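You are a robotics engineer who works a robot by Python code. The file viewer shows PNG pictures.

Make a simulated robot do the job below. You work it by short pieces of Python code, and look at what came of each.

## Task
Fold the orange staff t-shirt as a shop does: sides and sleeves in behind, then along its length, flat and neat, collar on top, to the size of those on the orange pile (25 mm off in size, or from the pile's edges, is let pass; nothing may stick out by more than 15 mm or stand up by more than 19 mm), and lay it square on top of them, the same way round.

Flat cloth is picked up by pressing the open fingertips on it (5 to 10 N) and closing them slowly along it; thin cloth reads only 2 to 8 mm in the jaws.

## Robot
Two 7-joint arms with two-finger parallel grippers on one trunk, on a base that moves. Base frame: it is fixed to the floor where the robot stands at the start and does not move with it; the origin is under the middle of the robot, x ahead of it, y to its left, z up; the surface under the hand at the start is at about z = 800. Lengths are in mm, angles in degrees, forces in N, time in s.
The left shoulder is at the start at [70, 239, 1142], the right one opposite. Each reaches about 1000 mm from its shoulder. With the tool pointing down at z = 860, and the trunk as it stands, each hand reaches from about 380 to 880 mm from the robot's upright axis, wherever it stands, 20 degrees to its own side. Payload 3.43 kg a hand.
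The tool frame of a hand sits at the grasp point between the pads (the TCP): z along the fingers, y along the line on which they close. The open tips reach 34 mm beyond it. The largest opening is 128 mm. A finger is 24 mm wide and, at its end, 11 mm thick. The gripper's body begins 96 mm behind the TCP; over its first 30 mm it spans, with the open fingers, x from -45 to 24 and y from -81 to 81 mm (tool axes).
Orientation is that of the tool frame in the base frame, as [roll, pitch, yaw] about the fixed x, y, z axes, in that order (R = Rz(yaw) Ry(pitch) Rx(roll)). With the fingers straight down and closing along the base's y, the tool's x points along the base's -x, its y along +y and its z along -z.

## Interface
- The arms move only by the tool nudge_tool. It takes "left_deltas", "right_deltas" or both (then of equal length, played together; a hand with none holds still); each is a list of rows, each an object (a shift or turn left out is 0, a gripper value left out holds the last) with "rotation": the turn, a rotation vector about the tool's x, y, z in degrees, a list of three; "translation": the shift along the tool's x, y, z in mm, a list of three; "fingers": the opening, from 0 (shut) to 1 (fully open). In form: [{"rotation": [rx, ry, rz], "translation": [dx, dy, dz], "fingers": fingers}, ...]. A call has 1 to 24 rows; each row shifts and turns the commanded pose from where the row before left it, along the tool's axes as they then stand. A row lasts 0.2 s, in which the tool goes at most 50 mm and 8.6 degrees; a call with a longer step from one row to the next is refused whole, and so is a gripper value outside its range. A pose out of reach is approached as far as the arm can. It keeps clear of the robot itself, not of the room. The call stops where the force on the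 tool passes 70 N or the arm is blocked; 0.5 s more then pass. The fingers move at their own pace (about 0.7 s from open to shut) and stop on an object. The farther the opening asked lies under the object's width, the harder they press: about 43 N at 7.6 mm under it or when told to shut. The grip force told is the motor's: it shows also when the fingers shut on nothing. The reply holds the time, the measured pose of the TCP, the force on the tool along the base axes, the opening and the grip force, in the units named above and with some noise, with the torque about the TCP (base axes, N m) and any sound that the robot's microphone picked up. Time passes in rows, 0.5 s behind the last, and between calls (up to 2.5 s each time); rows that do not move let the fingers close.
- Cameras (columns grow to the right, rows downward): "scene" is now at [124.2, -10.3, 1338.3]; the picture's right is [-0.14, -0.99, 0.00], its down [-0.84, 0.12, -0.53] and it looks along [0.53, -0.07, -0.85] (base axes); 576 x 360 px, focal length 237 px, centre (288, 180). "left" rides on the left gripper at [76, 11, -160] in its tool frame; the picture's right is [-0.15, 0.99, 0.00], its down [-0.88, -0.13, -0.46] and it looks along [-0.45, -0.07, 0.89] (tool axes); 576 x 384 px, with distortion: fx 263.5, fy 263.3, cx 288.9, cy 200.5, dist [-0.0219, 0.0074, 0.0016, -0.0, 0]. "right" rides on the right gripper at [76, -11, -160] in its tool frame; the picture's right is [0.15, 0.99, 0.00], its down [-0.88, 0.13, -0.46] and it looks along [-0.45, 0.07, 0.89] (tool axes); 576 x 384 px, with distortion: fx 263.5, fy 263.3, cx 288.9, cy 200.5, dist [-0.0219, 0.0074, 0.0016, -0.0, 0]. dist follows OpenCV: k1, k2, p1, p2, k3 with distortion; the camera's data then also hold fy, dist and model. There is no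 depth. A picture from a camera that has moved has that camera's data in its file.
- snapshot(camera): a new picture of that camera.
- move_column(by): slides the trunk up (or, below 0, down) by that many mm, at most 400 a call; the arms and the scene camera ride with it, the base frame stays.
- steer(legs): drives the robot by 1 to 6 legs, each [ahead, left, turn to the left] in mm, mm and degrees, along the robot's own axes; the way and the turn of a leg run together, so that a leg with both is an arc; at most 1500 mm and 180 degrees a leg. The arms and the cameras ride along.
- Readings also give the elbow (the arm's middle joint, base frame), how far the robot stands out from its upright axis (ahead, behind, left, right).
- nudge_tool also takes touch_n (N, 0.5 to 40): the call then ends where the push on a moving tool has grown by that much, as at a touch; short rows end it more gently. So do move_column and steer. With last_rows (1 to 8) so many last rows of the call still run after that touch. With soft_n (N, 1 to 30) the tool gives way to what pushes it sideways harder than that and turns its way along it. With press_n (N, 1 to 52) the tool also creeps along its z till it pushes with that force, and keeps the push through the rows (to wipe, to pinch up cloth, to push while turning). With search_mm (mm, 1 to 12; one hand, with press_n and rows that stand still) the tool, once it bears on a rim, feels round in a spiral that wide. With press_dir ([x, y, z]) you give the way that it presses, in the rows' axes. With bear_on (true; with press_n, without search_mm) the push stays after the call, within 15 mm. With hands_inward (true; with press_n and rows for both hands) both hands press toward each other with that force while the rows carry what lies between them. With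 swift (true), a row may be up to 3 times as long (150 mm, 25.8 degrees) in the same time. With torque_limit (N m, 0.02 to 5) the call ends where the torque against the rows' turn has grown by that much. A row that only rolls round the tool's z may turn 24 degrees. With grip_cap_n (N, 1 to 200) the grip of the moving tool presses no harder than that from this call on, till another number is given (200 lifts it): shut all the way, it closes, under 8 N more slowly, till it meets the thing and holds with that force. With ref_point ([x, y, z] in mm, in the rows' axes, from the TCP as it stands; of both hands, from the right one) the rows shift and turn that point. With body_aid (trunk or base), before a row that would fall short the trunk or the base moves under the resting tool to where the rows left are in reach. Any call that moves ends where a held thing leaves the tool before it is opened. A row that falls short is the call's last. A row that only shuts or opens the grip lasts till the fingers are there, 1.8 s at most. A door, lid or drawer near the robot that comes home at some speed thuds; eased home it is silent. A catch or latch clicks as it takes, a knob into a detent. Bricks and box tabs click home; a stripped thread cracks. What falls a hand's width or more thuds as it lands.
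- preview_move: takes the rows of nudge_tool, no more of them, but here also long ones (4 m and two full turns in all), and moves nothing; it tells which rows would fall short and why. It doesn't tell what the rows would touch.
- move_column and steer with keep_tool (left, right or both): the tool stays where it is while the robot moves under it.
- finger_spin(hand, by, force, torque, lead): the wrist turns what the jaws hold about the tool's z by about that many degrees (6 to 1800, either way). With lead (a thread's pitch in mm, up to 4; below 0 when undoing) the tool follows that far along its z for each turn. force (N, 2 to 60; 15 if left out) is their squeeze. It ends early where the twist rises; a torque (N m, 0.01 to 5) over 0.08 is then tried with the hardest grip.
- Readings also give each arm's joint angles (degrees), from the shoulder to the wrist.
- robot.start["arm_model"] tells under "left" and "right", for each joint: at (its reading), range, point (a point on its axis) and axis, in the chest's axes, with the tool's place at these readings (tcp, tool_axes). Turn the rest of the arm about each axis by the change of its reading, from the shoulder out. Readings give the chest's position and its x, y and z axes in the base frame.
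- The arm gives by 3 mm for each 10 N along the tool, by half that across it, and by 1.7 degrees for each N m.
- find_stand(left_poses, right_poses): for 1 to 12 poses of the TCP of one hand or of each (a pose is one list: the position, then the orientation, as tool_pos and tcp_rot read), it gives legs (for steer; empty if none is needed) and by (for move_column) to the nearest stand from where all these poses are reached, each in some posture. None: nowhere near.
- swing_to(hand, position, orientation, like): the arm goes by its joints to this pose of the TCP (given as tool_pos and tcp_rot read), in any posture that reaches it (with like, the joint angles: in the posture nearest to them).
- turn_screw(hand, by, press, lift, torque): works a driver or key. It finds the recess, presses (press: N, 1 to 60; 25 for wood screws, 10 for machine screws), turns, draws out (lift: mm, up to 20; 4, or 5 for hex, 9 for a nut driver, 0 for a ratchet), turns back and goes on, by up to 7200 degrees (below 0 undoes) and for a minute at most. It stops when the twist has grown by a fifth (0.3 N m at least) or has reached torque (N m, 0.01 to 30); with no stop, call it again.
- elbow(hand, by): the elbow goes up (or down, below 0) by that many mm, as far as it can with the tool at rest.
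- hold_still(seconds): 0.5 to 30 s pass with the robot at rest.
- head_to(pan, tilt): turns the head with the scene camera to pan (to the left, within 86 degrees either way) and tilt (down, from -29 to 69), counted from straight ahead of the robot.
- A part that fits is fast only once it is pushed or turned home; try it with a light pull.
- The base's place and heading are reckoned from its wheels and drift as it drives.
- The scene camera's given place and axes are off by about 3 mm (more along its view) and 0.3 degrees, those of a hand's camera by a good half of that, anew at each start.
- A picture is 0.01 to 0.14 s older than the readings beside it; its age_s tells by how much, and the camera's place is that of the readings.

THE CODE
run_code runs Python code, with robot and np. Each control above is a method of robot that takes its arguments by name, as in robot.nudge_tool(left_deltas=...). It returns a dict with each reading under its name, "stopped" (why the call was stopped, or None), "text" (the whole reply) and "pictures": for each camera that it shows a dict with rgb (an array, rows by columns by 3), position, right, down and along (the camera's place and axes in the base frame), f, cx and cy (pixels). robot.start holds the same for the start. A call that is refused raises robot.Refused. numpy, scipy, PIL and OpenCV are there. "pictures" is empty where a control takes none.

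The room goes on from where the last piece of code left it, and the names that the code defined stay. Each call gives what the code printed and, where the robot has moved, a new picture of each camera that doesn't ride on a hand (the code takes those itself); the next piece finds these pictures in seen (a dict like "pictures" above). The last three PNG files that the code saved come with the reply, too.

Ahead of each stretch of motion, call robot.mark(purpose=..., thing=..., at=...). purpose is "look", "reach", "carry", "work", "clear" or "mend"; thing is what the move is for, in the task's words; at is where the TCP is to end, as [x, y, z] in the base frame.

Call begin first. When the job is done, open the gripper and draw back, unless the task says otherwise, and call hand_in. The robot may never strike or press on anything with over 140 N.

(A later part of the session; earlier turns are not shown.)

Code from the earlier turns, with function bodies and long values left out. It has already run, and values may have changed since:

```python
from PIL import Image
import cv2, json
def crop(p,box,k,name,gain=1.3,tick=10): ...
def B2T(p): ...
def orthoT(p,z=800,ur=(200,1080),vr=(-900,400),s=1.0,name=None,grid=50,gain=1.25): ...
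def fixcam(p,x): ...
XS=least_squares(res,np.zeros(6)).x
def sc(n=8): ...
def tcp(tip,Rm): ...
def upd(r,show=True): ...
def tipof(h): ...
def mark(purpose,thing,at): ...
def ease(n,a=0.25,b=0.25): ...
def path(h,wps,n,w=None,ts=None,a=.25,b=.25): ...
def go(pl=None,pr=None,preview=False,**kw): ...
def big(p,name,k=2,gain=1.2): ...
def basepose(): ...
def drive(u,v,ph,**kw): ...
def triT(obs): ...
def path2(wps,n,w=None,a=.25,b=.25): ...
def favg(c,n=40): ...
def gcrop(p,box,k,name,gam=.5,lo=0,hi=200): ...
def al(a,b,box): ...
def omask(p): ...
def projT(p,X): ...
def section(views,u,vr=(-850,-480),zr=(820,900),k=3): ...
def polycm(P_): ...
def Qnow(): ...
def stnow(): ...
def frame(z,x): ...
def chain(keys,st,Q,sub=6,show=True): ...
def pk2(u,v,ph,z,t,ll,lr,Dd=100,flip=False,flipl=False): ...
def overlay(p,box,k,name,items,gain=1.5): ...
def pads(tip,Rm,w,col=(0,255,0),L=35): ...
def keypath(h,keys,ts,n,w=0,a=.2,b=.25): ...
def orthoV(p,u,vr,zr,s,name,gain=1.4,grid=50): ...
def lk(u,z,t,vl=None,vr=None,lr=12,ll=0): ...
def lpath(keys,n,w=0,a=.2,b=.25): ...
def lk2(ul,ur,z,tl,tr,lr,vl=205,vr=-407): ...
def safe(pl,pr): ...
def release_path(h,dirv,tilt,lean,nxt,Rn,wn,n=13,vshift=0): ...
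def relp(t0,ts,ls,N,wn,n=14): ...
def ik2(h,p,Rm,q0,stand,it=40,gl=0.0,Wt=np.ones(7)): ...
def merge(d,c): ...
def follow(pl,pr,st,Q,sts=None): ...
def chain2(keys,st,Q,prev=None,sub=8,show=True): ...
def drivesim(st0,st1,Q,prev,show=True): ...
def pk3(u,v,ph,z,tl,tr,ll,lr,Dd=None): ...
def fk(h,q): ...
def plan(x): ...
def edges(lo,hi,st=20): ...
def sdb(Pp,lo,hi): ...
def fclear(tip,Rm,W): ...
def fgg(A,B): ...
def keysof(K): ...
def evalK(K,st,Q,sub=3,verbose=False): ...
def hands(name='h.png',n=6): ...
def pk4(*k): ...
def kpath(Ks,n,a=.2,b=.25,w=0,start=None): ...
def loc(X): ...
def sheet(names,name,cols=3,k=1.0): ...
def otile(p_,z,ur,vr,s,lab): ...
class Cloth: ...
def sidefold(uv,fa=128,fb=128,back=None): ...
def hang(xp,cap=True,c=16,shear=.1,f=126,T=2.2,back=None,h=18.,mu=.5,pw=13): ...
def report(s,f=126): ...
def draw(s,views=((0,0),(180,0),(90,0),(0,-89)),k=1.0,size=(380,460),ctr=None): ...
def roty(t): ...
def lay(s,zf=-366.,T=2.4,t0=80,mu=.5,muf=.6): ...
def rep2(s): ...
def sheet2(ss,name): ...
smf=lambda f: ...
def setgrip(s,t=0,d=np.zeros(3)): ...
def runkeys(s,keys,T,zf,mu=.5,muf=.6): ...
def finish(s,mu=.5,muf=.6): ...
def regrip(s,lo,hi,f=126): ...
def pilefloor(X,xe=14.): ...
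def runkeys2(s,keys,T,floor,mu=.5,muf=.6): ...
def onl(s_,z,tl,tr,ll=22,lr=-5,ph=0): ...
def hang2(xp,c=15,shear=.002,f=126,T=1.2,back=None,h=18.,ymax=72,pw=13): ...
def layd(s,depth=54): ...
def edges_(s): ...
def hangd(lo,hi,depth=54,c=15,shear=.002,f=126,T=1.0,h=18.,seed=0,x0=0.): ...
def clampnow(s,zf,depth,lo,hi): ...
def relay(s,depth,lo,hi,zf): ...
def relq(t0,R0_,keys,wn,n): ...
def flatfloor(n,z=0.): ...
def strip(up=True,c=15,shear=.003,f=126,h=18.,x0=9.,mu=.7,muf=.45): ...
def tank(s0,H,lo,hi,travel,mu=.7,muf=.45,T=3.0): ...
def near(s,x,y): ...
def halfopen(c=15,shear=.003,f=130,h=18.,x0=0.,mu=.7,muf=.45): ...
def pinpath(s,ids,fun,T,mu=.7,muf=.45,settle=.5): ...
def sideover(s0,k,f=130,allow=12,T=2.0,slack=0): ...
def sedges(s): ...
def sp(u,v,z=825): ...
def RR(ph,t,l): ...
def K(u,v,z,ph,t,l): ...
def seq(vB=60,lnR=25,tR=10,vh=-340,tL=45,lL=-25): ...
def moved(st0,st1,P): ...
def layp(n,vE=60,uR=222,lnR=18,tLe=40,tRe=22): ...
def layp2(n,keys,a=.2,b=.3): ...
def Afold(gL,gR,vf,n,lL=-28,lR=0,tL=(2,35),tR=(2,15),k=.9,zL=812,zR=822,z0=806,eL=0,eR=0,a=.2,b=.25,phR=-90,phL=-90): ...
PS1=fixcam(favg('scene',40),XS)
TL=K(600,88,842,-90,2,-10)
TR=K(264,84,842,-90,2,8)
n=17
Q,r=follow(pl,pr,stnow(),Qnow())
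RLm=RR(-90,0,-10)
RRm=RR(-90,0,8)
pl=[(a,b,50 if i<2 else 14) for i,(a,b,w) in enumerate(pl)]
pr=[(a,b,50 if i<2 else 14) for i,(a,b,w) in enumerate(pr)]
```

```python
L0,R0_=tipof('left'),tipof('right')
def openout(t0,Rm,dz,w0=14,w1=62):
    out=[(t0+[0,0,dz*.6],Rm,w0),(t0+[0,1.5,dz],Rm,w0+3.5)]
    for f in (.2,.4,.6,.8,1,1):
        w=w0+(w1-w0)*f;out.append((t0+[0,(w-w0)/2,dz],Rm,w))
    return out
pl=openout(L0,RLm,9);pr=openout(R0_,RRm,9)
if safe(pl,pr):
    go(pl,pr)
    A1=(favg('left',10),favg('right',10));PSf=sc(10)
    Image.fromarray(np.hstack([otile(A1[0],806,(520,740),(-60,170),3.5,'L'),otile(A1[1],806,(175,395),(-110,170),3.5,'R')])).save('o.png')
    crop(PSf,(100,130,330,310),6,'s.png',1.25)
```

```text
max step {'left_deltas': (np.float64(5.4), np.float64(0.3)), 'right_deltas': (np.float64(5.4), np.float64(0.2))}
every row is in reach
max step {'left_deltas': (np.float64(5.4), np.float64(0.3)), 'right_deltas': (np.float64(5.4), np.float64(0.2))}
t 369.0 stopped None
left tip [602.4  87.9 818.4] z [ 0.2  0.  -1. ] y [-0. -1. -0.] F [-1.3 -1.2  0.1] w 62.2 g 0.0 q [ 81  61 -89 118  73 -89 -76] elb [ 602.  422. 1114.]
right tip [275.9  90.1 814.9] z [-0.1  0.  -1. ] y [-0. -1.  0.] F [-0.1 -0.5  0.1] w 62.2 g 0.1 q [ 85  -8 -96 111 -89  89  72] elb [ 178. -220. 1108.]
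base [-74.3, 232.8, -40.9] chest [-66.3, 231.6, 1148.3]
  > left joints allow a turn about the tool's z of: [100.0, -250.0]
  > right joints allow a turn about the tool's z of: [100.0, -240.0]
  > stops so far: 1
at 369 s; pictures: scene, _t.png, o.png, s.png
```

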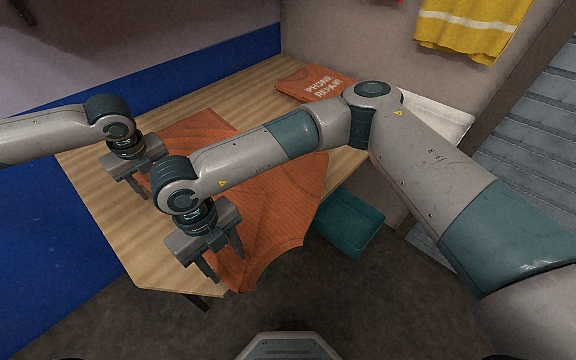

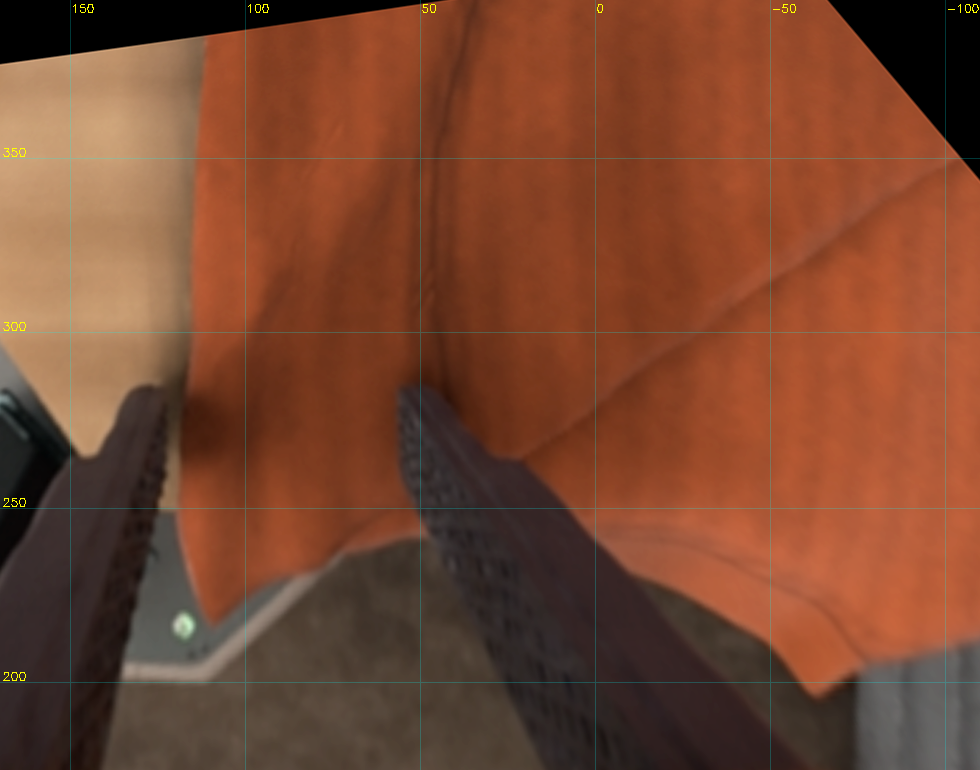

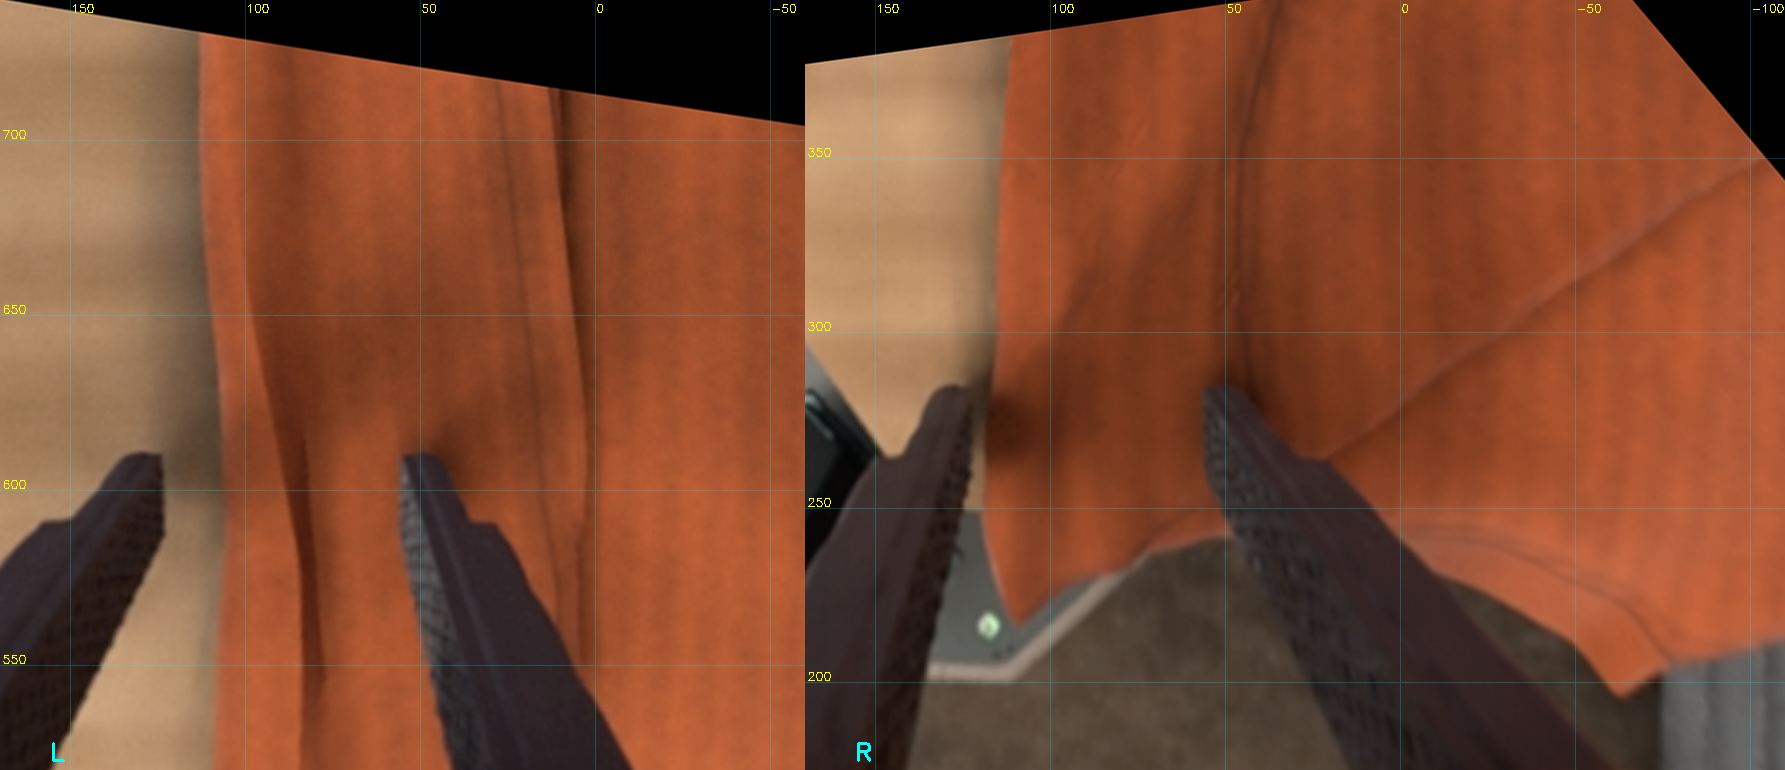

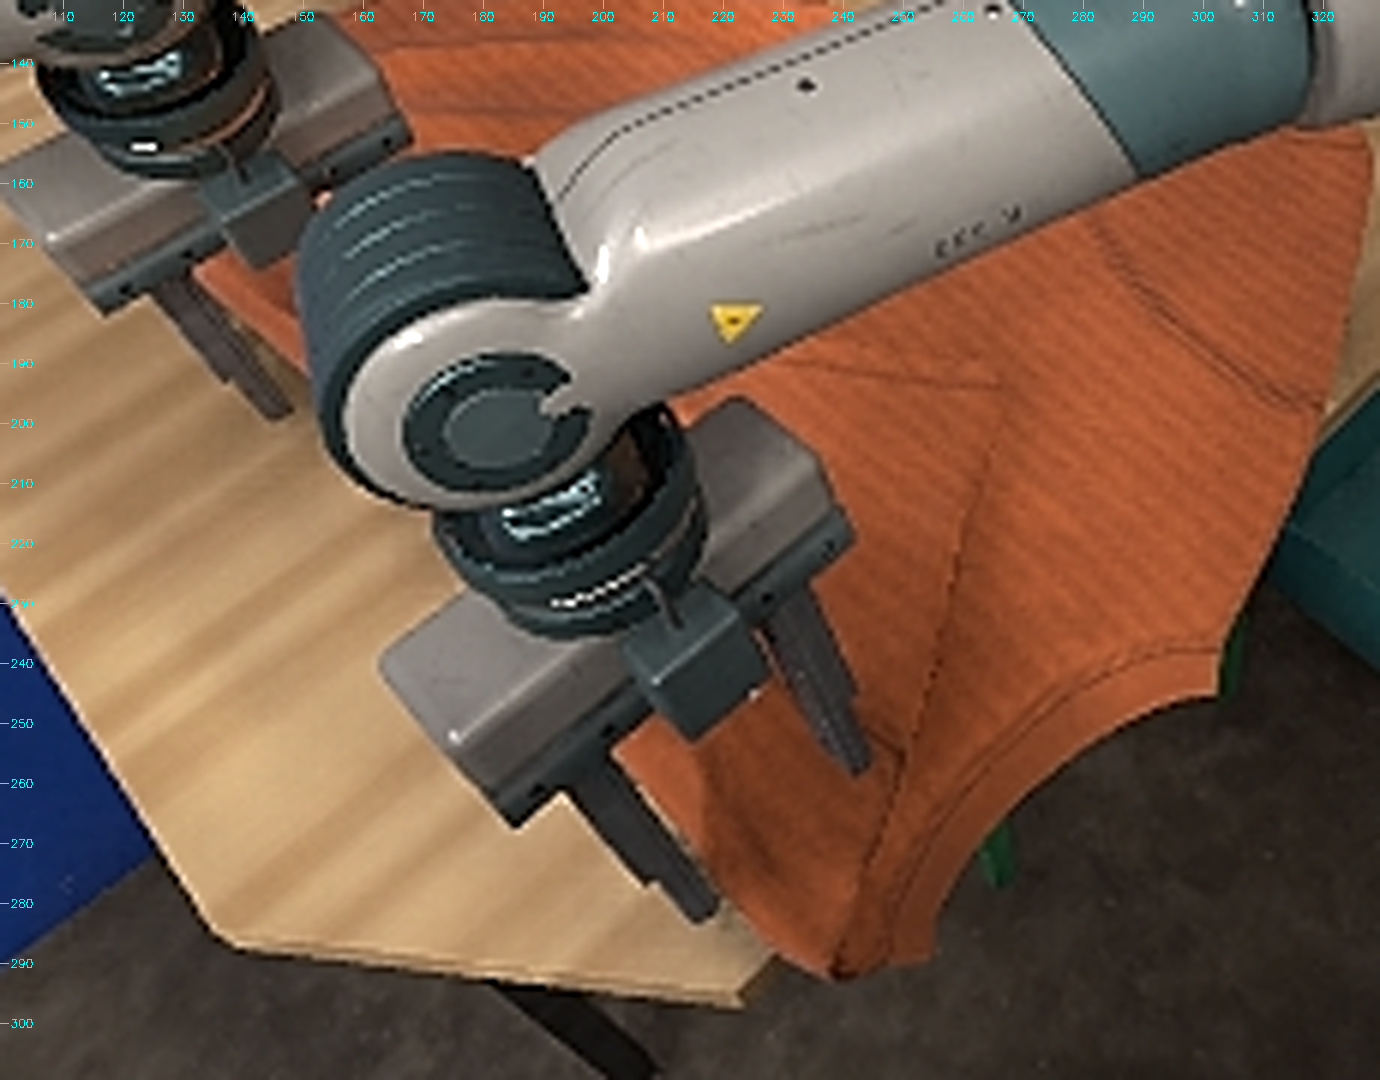

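```python
def plough(t0,Rm,z,vi1,w0,w1,n):
    vi0=t0[1]-w0/2;out=[(np.array([t0[0],t0[1],z+2]),Rm,w0),(np.array([t0[0],t0[1],z]),Rm,w0)]
    for s in ease(n,.25,.25):
        w=w0+(w1-w0)*s;vi=vi0+(vi1-vi0)*s;out.append((np.array([t0[0],vi+w/2,z]),Rm,w))
    return out
pl=plough(tipof('left'),RLm,809,104,62,26,11);pr=plough(tipof('right'),RRm,808.3,119,62,26,11)
if safe(pl,pr):
    go(pl,pr)
    A1=(favg('left',10),favg('right',10));PSf=sc(10)
    Image.fromarray(np.hstack([otile(A1[0],806,(520,740),(-60,170),3.5,'L'),otile(A1[1],806,(175,395),(-110,170),3.5,'R')])).save('o.png')
    crop(PSf,(100,130,330,310),6,'s.png',1.25)
```

```text
max step {'left_deltas': (np.float64(7.4), np.float64(0.2)), 'right_deltas': (np.float64(4.6), np.float64(0.3))}
every row is in reach
max step {'left_deltas': (np.float64(7.4), np.float64(0.2)), 'right_deltas': (np.float64(4.6), np.float64(0.3))}
t 372.1 stopped None
left tip [602.  116.9 809.7] z [ 0.2  0.  -1. ] y [ 0. -1. -0.] F [-0.8 -1.7  0.8] w 27.4 g 0.2 q [ 80  65 -89 120  72 -87 -76] elb [ 595.  451. 1112.]
right tip [276.3 132.1 808. ] z [-0.1  0.  -1. ] y [-0. -1. -0.] F [ 0.1 -0.   0. ] w 27.4 g 0.2 q [ 84 -13 -97 110 -90  88  76] elb [ 197. -187. 1100.]
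base [-74.3, 232.8, -40.9] chest [-66.3, 231.6, 1148.3]
  > left joints allow a turn about the tool's z of: [90.0, -250.0]
  > right joints allow a turn about the tool's z of: [90.0, -240.0]
  > stops so far: 1
at 372 s; pictures: scene, _t.png, o.png, s.png
```

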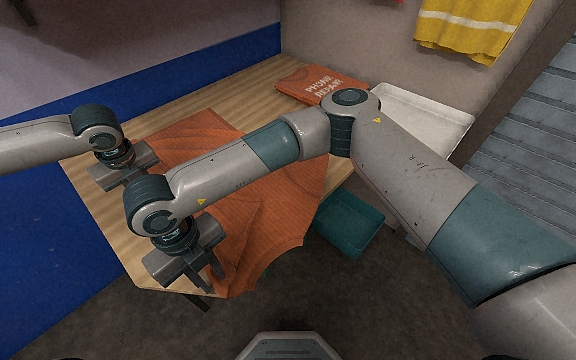

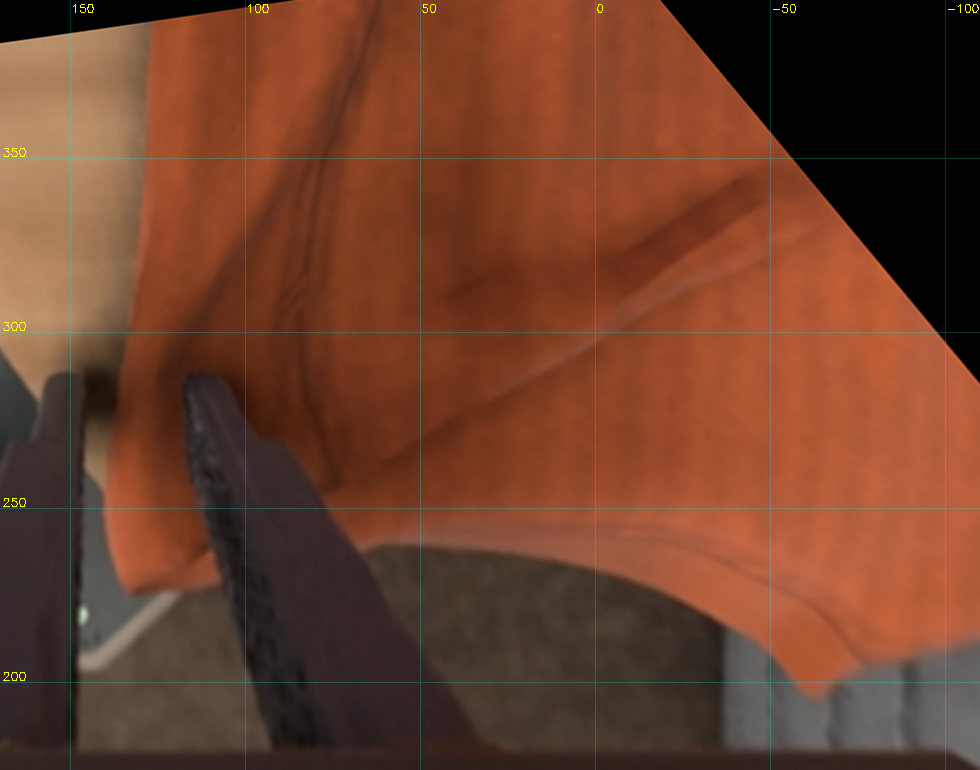

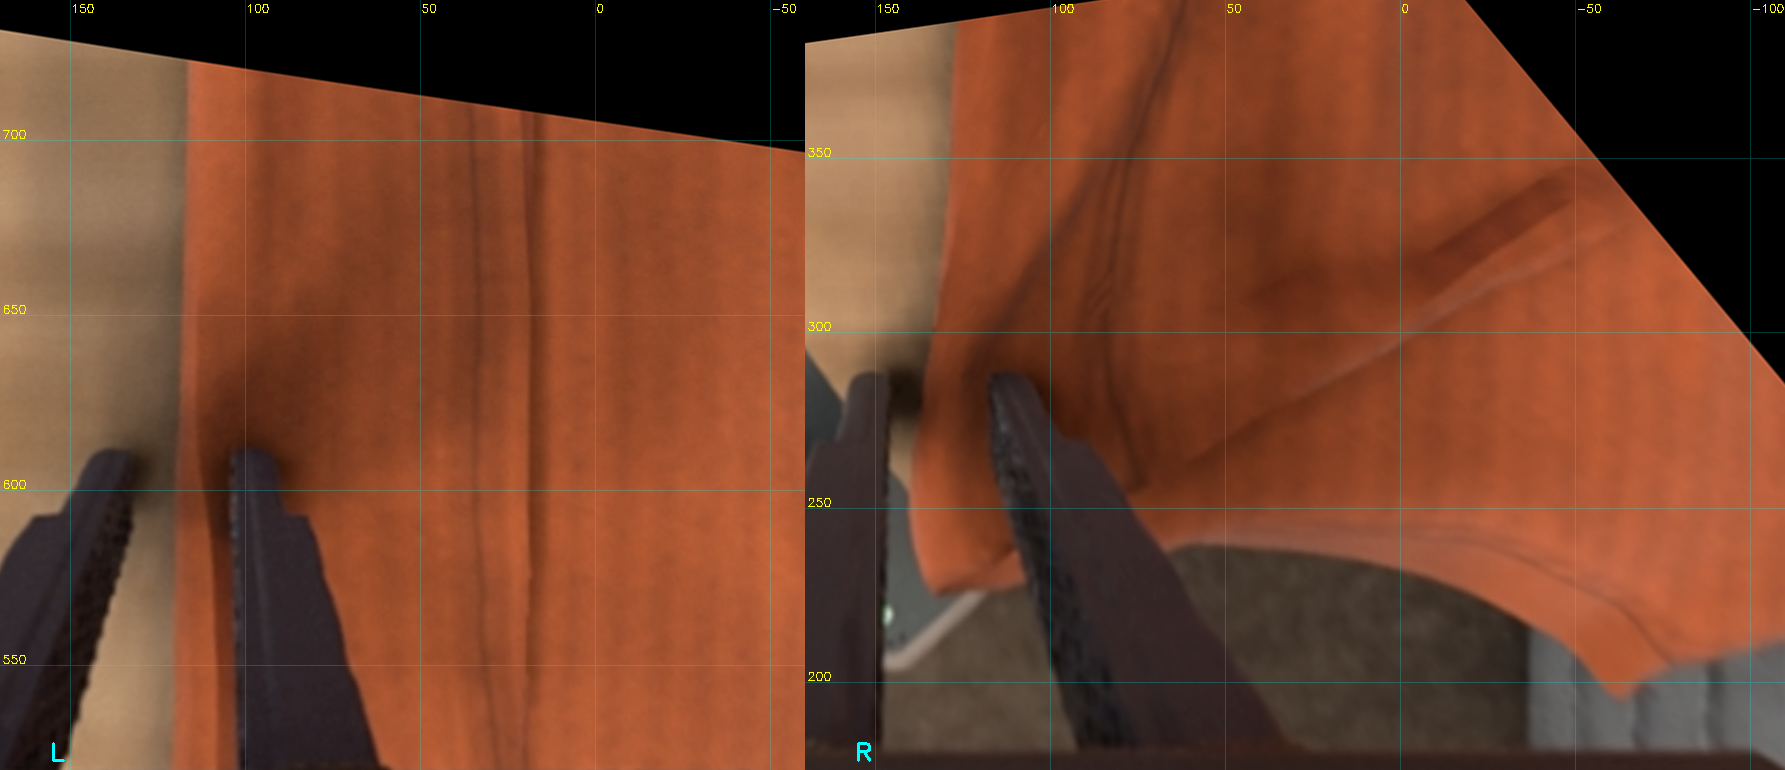

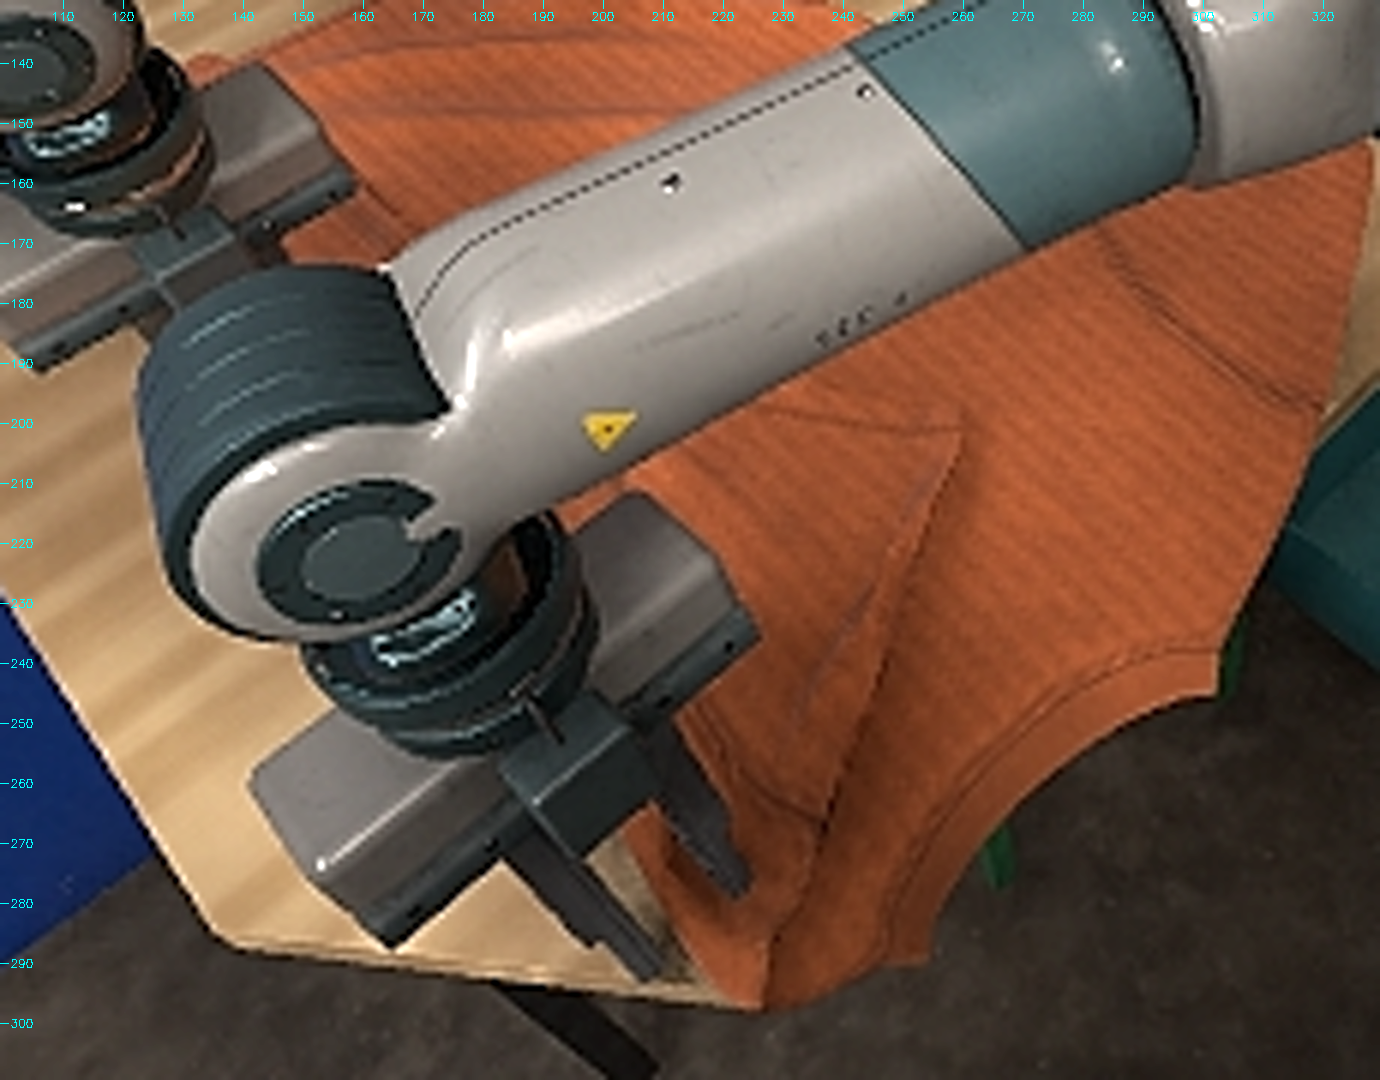

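```python
s0=stnow();S2=(25,75,-25,s0[3])
OL=K(812,-236,885,-90,6,-28);OR=K(345,-345,900,-90,2,0)
pre=(moved(S2,s0,OL),moved(S2,s0,OR))
L0,R0_=tipof('left'),tipof('right')
pl=[(L0+[0,d,h],RLm,32) for d,h in((4,0),(10,1),(17,3),(24,8),(29,18),(31,34))]
pr=[(R0_+[0,d,h],RRm,32) for d,h in((2,0),(3,2),(5,7),(7,15),(8,27),(8,42))]
ql=path2([pl[-1][:2],K(600,135,880,-92,2,-12),K(590,20,895,-98,4,-17),pre[0]],17,32,a=.15,b=.25)
qr=path2([pr[-1][:2],K(270,128,885,-92,1,7),K(220,10,903,-99,1,5),pre[1]],17,32,a=.15,b=.25)
pl+=ql;pr+=qr
Q,r=follow(pl,pr,stnow(),Qnow());print(r)
if r['err']<15 and r['gg']>40 and safe(pl,pr):
    mark('clear','orange staff t-shirt',tcp(*pre[0]))
    go(pl,pr)
    PS1=fixcam(favg('scene',24),XS)
    big(PS1,'s.png',2.5);orthoT(PS1,806,(150,950),(-480,220),1.5,'o.png')
```

```text
{'err': 0, 'L': [87, 9, -89, 64, 61, -79, -96], 'eL': [492, 60, 1129], 'cL': {}, 'R': [90, 52, -87, 130, -89, 94, 52], 'eR': [-216, -401, 1154], 'cR': {}, 'gg': 118, 'ad': 241}
max step {'left_deltas': (np.float64(40.3), np.float64(2.4)), 'right_deltas': (np.float64(37.8), np.float64(1.8))}
every row is in reach
max step {'left_deltas': (np.float64(40.3), np.float64(2.4)), 'right_deltas': (np.float64(37.8), np.float64(1.8))}
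t 378.1 stopped None
left tip [ 561.3 -347.4  884.2] z [ 0.4 -0.3 -0.9] y [-0.4 -0.9  0.1] F [ 0.3 -0.8  1.5] w 32.2 g 0.1 q [ 88  10 -89  66  60 -81 -95] elb [ 498.   63. 1127.]
right tip [  89.9 -271.   901.3] z [-0. -0. -1.] y [-0.4 -0.9  0. ] F [-0.2  0.8 -1.2] w 31.4 g 0.1 q [ 91  52 -86 131 -88  95  53] elb [-214. -402. 1151.]
base [-74.3, 232.8, -40.9] chest [-68.0, 228.0, 1142.9]
  > left joints allow a turn about the tool's z of: [80.0, -310.0]
  > right joints allow a turn about the tool's z of: [120.0, -220.0]
  > stops so far: 1
at 378 s; pictures: scene, s.png, o.png
```

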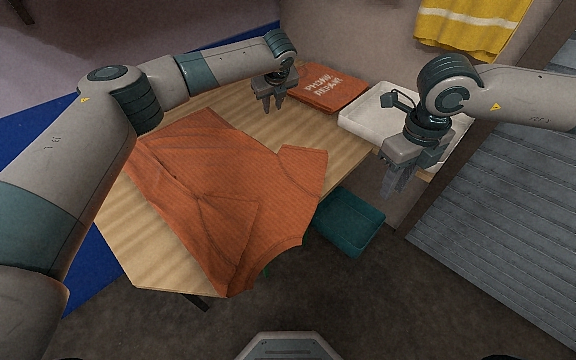

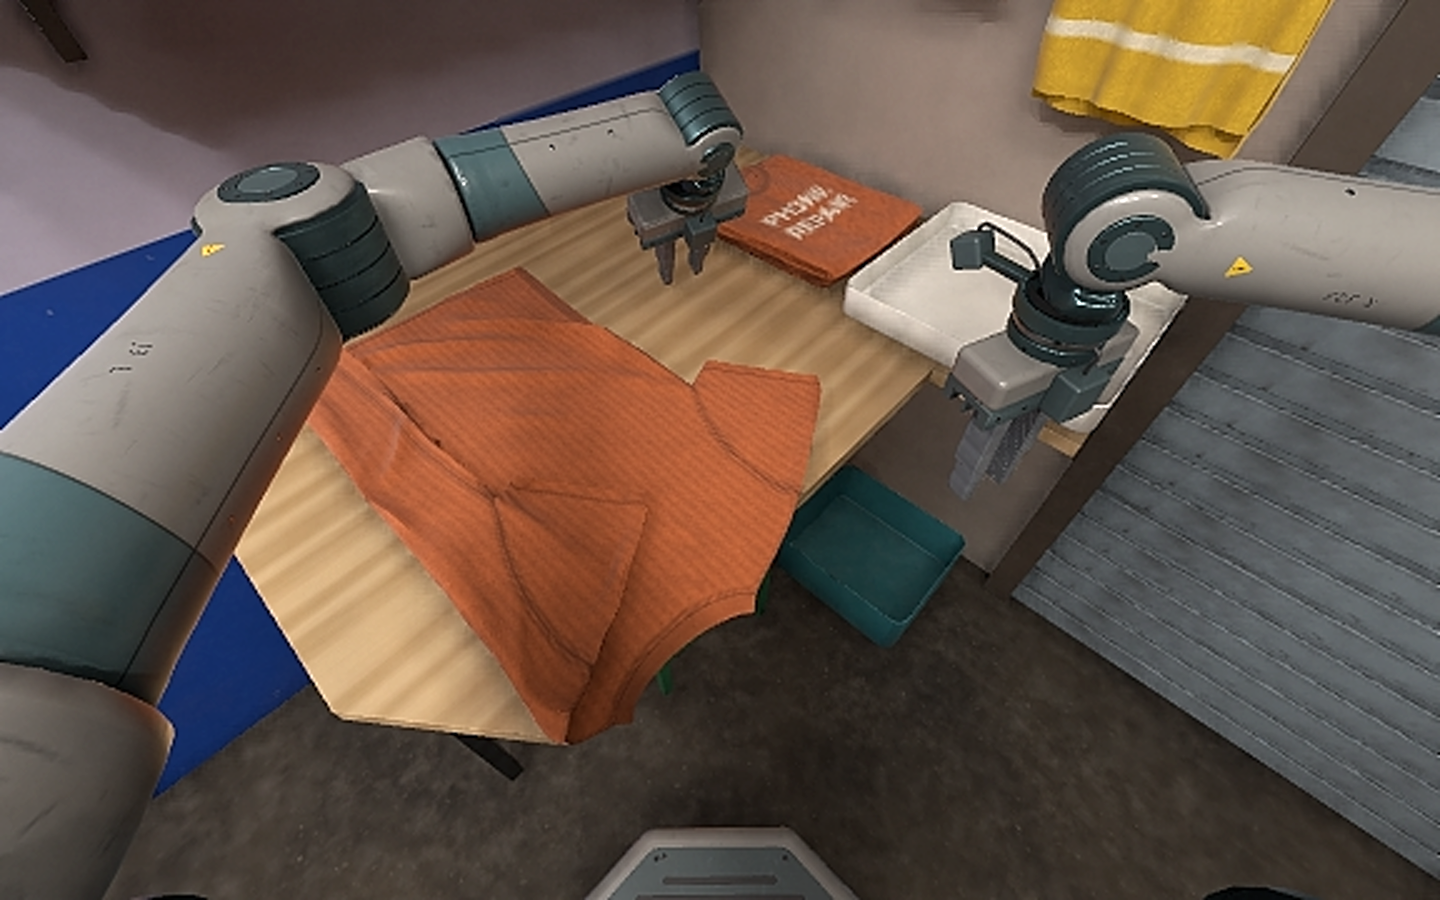

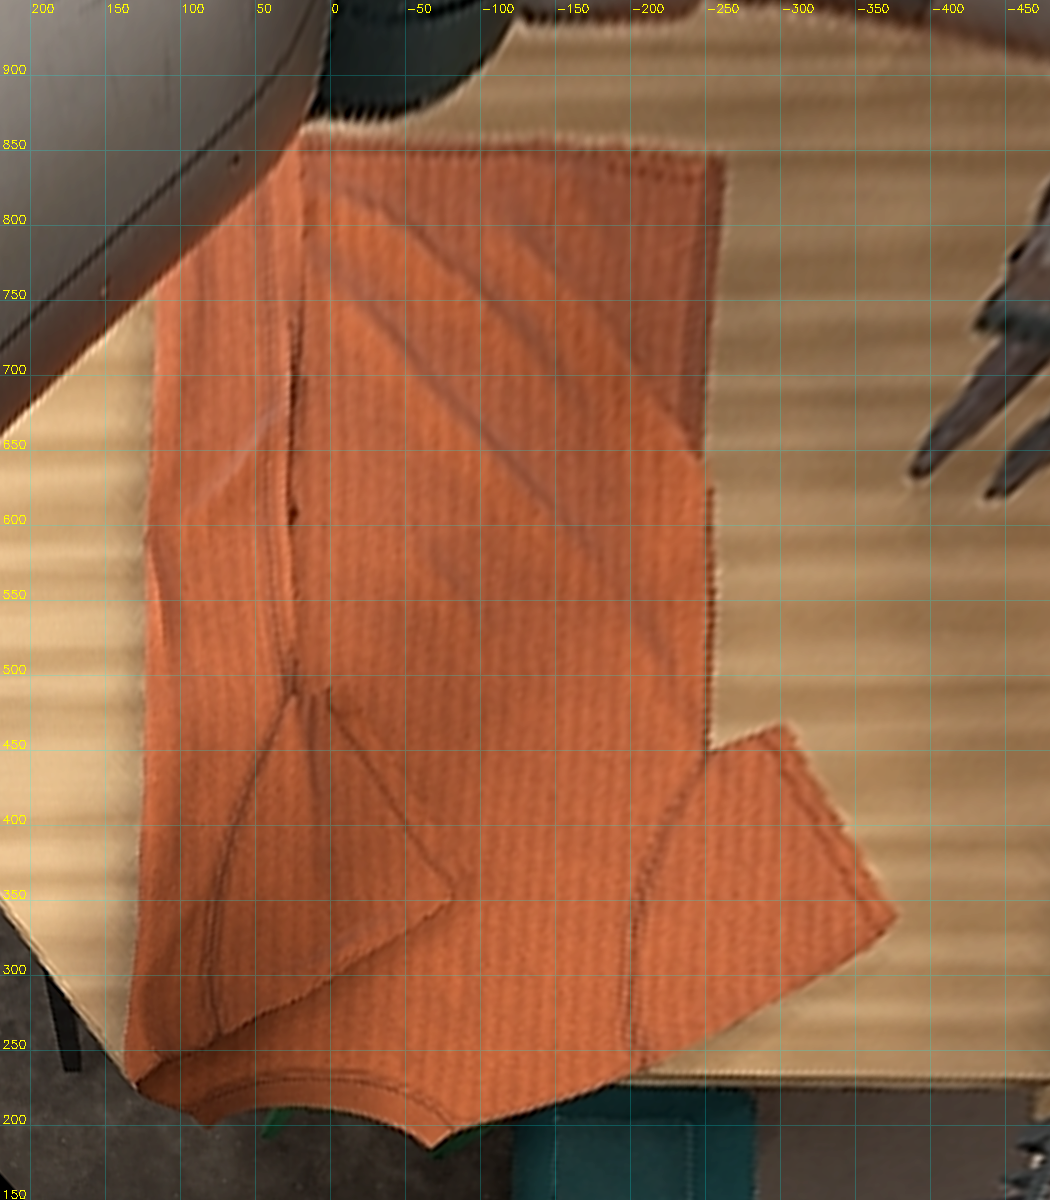

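```python
mark('reach','right sleeve and hem corner of the orange staff t-shirt',tcp(*OL))
drive(25,75,-25)
print(basepose())
PL=favg('left',12);PR=favg('right',12);PSf=sc(12)
orthoT(PSf,803,(150,1030),(-600,280),1.2,'s.png')
Image.fromarray(np.hstack([otile(PL,802,(720,920),(-340,-100),3.5,'L'),otile(PR,802,(250,450),(-450,-210),3.5,'R')])).save('o.png')
```

```text
t 380.4 stopped None
left tip [ 811.  -237.4  884.6] z [ 0.5 -0.1 -0.9] y [ 0.  -1.   0.1] F [-0.5 -0.5  1.3] w 32.2 g 0.1 q [ 88  10 -89  66  60 -81 -95] elb [ 597.  117. 1127.]
right tip [ 346.1 -347.   901.5] z [ 0. -0. -1.] y [ 0. -1.  0.] F [-0.6  1.  -0.7] w 31.4 g 0.0 q [ 91  52 -86 131 -88  95  53] elb [ 116. -585. 1151.]
base [18.9, 72.8, -18.5] chest [23.3, 72.3, 1142.9]
  > stops so far: 1
(np.float64(27.01970203459111), np.float64(70.19249035304213), -25.0)
at 380 s; pictures: scene, s.png, _t.png, o.png
```

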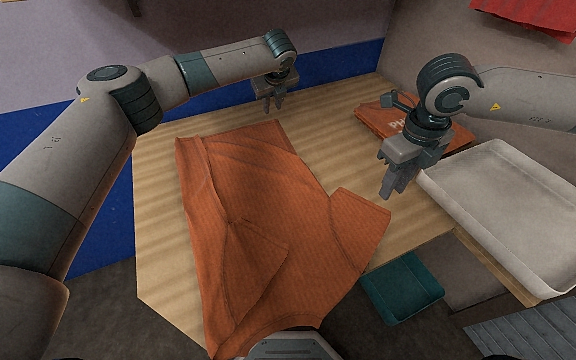

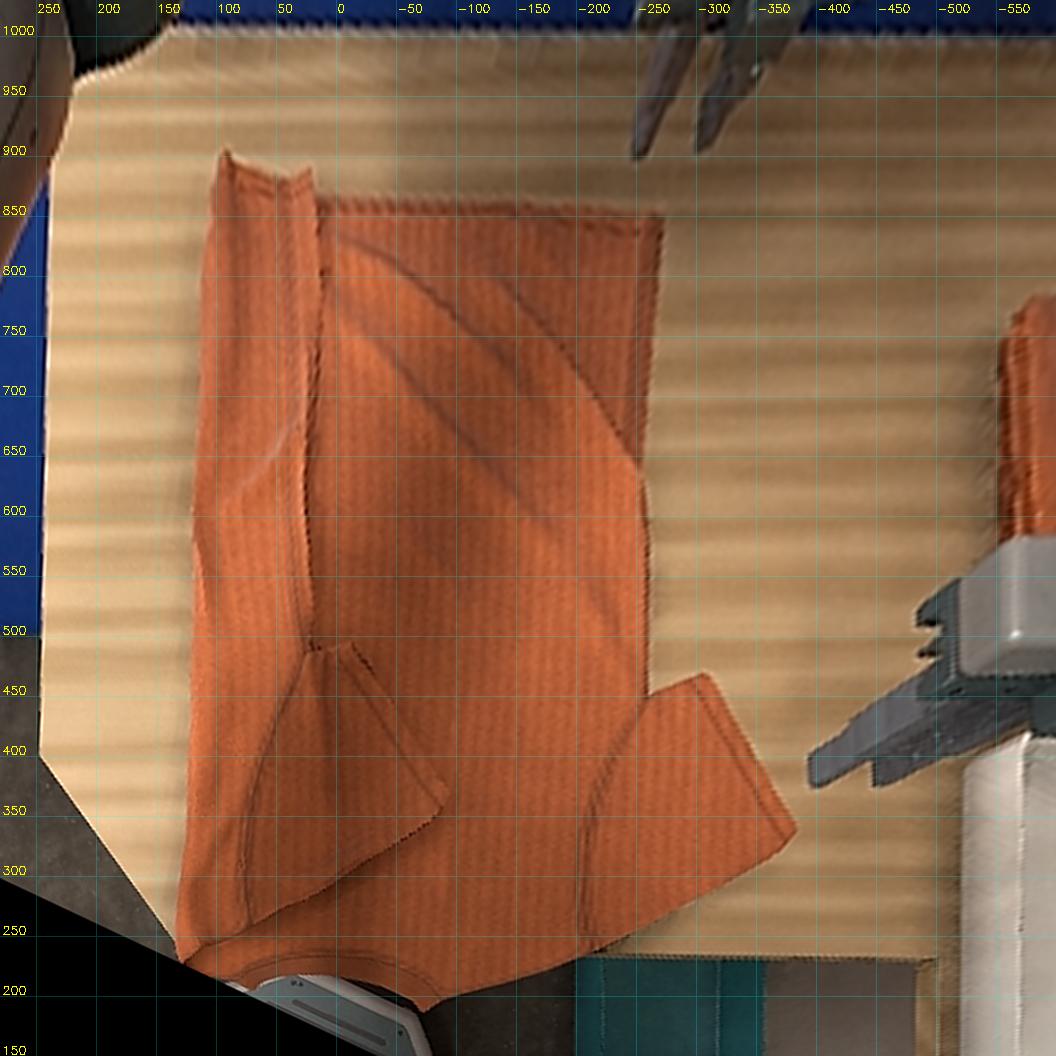

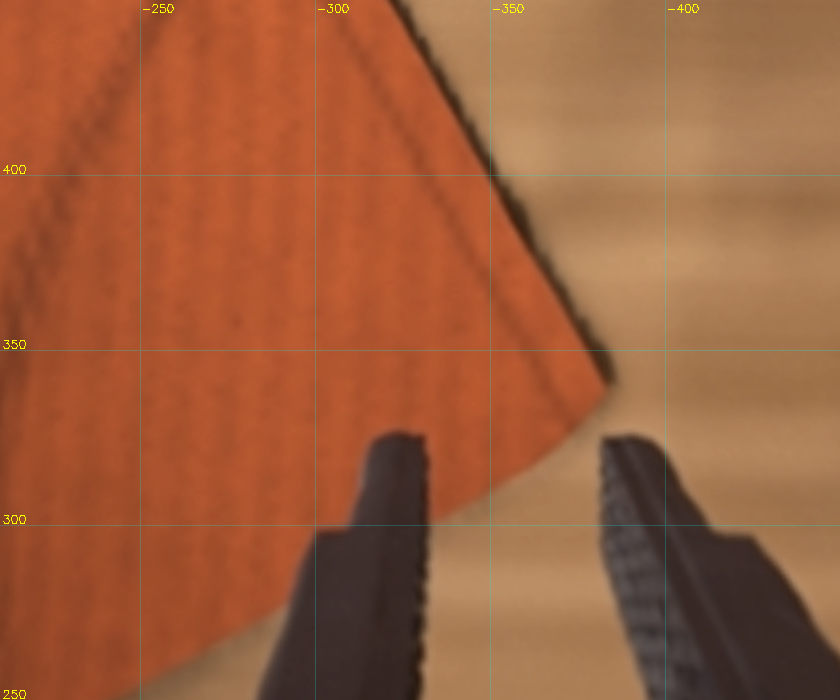

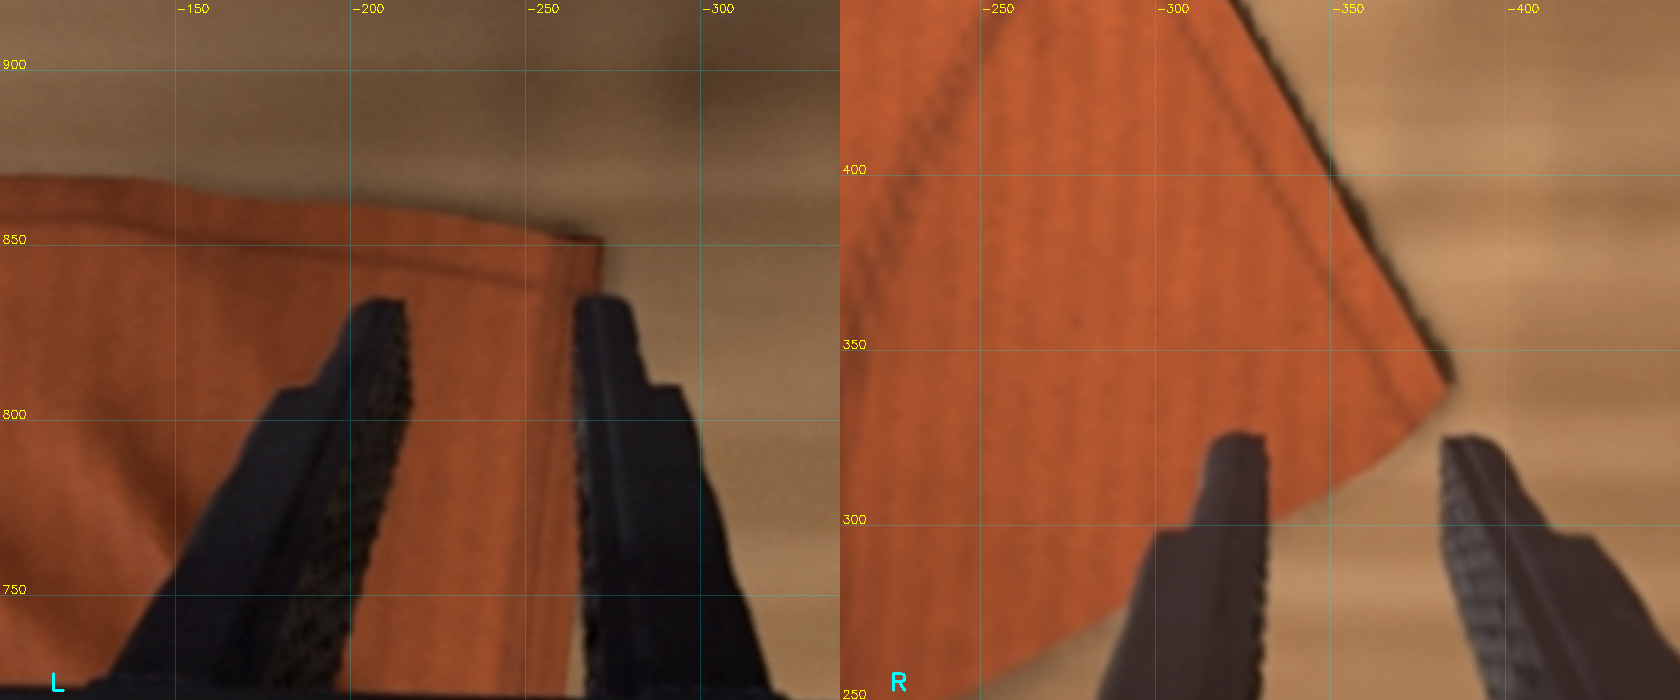

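```python
RLa=RR(-90,0,-28);RRa=RR(-90,0,0)
pl=path('left',[(np.array([833.,-247.5,814]),RLa)],8,31,a=.25,b=.4);pr=path('right',[(np.array([345.,-355,809]),RRa)],8,36,a=.25,b=.4)
def pinchrows(w0,sgn,ws,dz=4):
    rows=[{'translation':[0,0,dz],'fingers':w0/128}]+[{'fingers':w0/128}]*3
    for w in ws:
        rows.append({'translation':[0,sgn*(w0-w)/2,0],'fingers':w/128});w0=w
    return rows+[{'fingers':w0/128},{'fingers':0.0},{'fingers':0.0}]
if safe(pl,pr):
    go(pl,pr)
    upd(robot.nudge_tool(left_deltas=pinchrows(31,-1,(27.5,24,20.5,17,13.5,10.3,7)),right_deltas=pinchrows(36,-1,(32,28,24,20,16,12,7.5)),press_n=7))
    PL=favg('left',10);PR=favg('right',10)
    Image.fromarray(np.hstack([otile(PL,802,(720,920),(-340,-100),3.5,'L'),otile(PR,802,(250,450),(-450,-210),3.5,'R')])).save('o.png')
```

```text
max step {'left_deltas': (np.float64(12.2), np.float64(0.9)), 'right_deltas': (np.float64(15.1), np.float64(0.3))}
every row is in reach
max step {'left_deltas': (np.float64(12.2), np.float64(0.9)), 'right_deltas': (np.float64(15.1), np.float64(0.3))}
t 382.5 stopped None
left tip [ 833.  -247.8  814. ] z [ 0.5  0.  -0.9] y [ 0. -1. -0.] F [-0.4 -1.1  1.7] w 32.2 g 0.1 q [  83    2  -91   50   58  -77 -102] elb [ 571.   66. 1091.]
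right tip [ 344.8 -354.9  808.3] z [-0. -0. -1.] y [ 0. -1.  0.] F [-1.   0.  -0.8] w 35.5 g 0.0 q [ 80  54 -89 129 -99  88  50] elb [ 100. -587. 1098.]
base [18.8, 72.8, -18.5] chest [23.5, 71.8, 1142.9]
  > left joints allow a turn about the tool's z of: [70.0, -310.0]
  > right joints allow a turn about the tool's z of: [120.0, -220.0]
  > stops so far: 1
t 385.7 stopped None
left tip [ 838.  -235.7  806.9] z [ 0.5  0.  -0.9] y [ 0. -1. -0.] F [-1.6 -0.9  8. ] w 2.2 g 42.9 q [  82    4  -91   50   58  -76 -103] elb [ 575.   75. 1086.]
right tip [ 345.6 -341.9  802.1] z [ 0. -0. -1.] y [-0. -1.  0.] F [-1.5 -1.6  6.2] w 3.0 g 35.0 q [  79   53  -89  130 -101   88   52] elb [ 110. -584. 1091.]
base [18.8, 72.8, -18.5] chest [22.2, 72.3, 1142.9]
  > left joints allow a turn about the tool's z of: [70.0, -310.0]
  > right joints allow a turn about the tool's z of: [120.0, -220.0]
  > stops so far: 1
at 386 s; pictures: scene, _t.png, o.png
```

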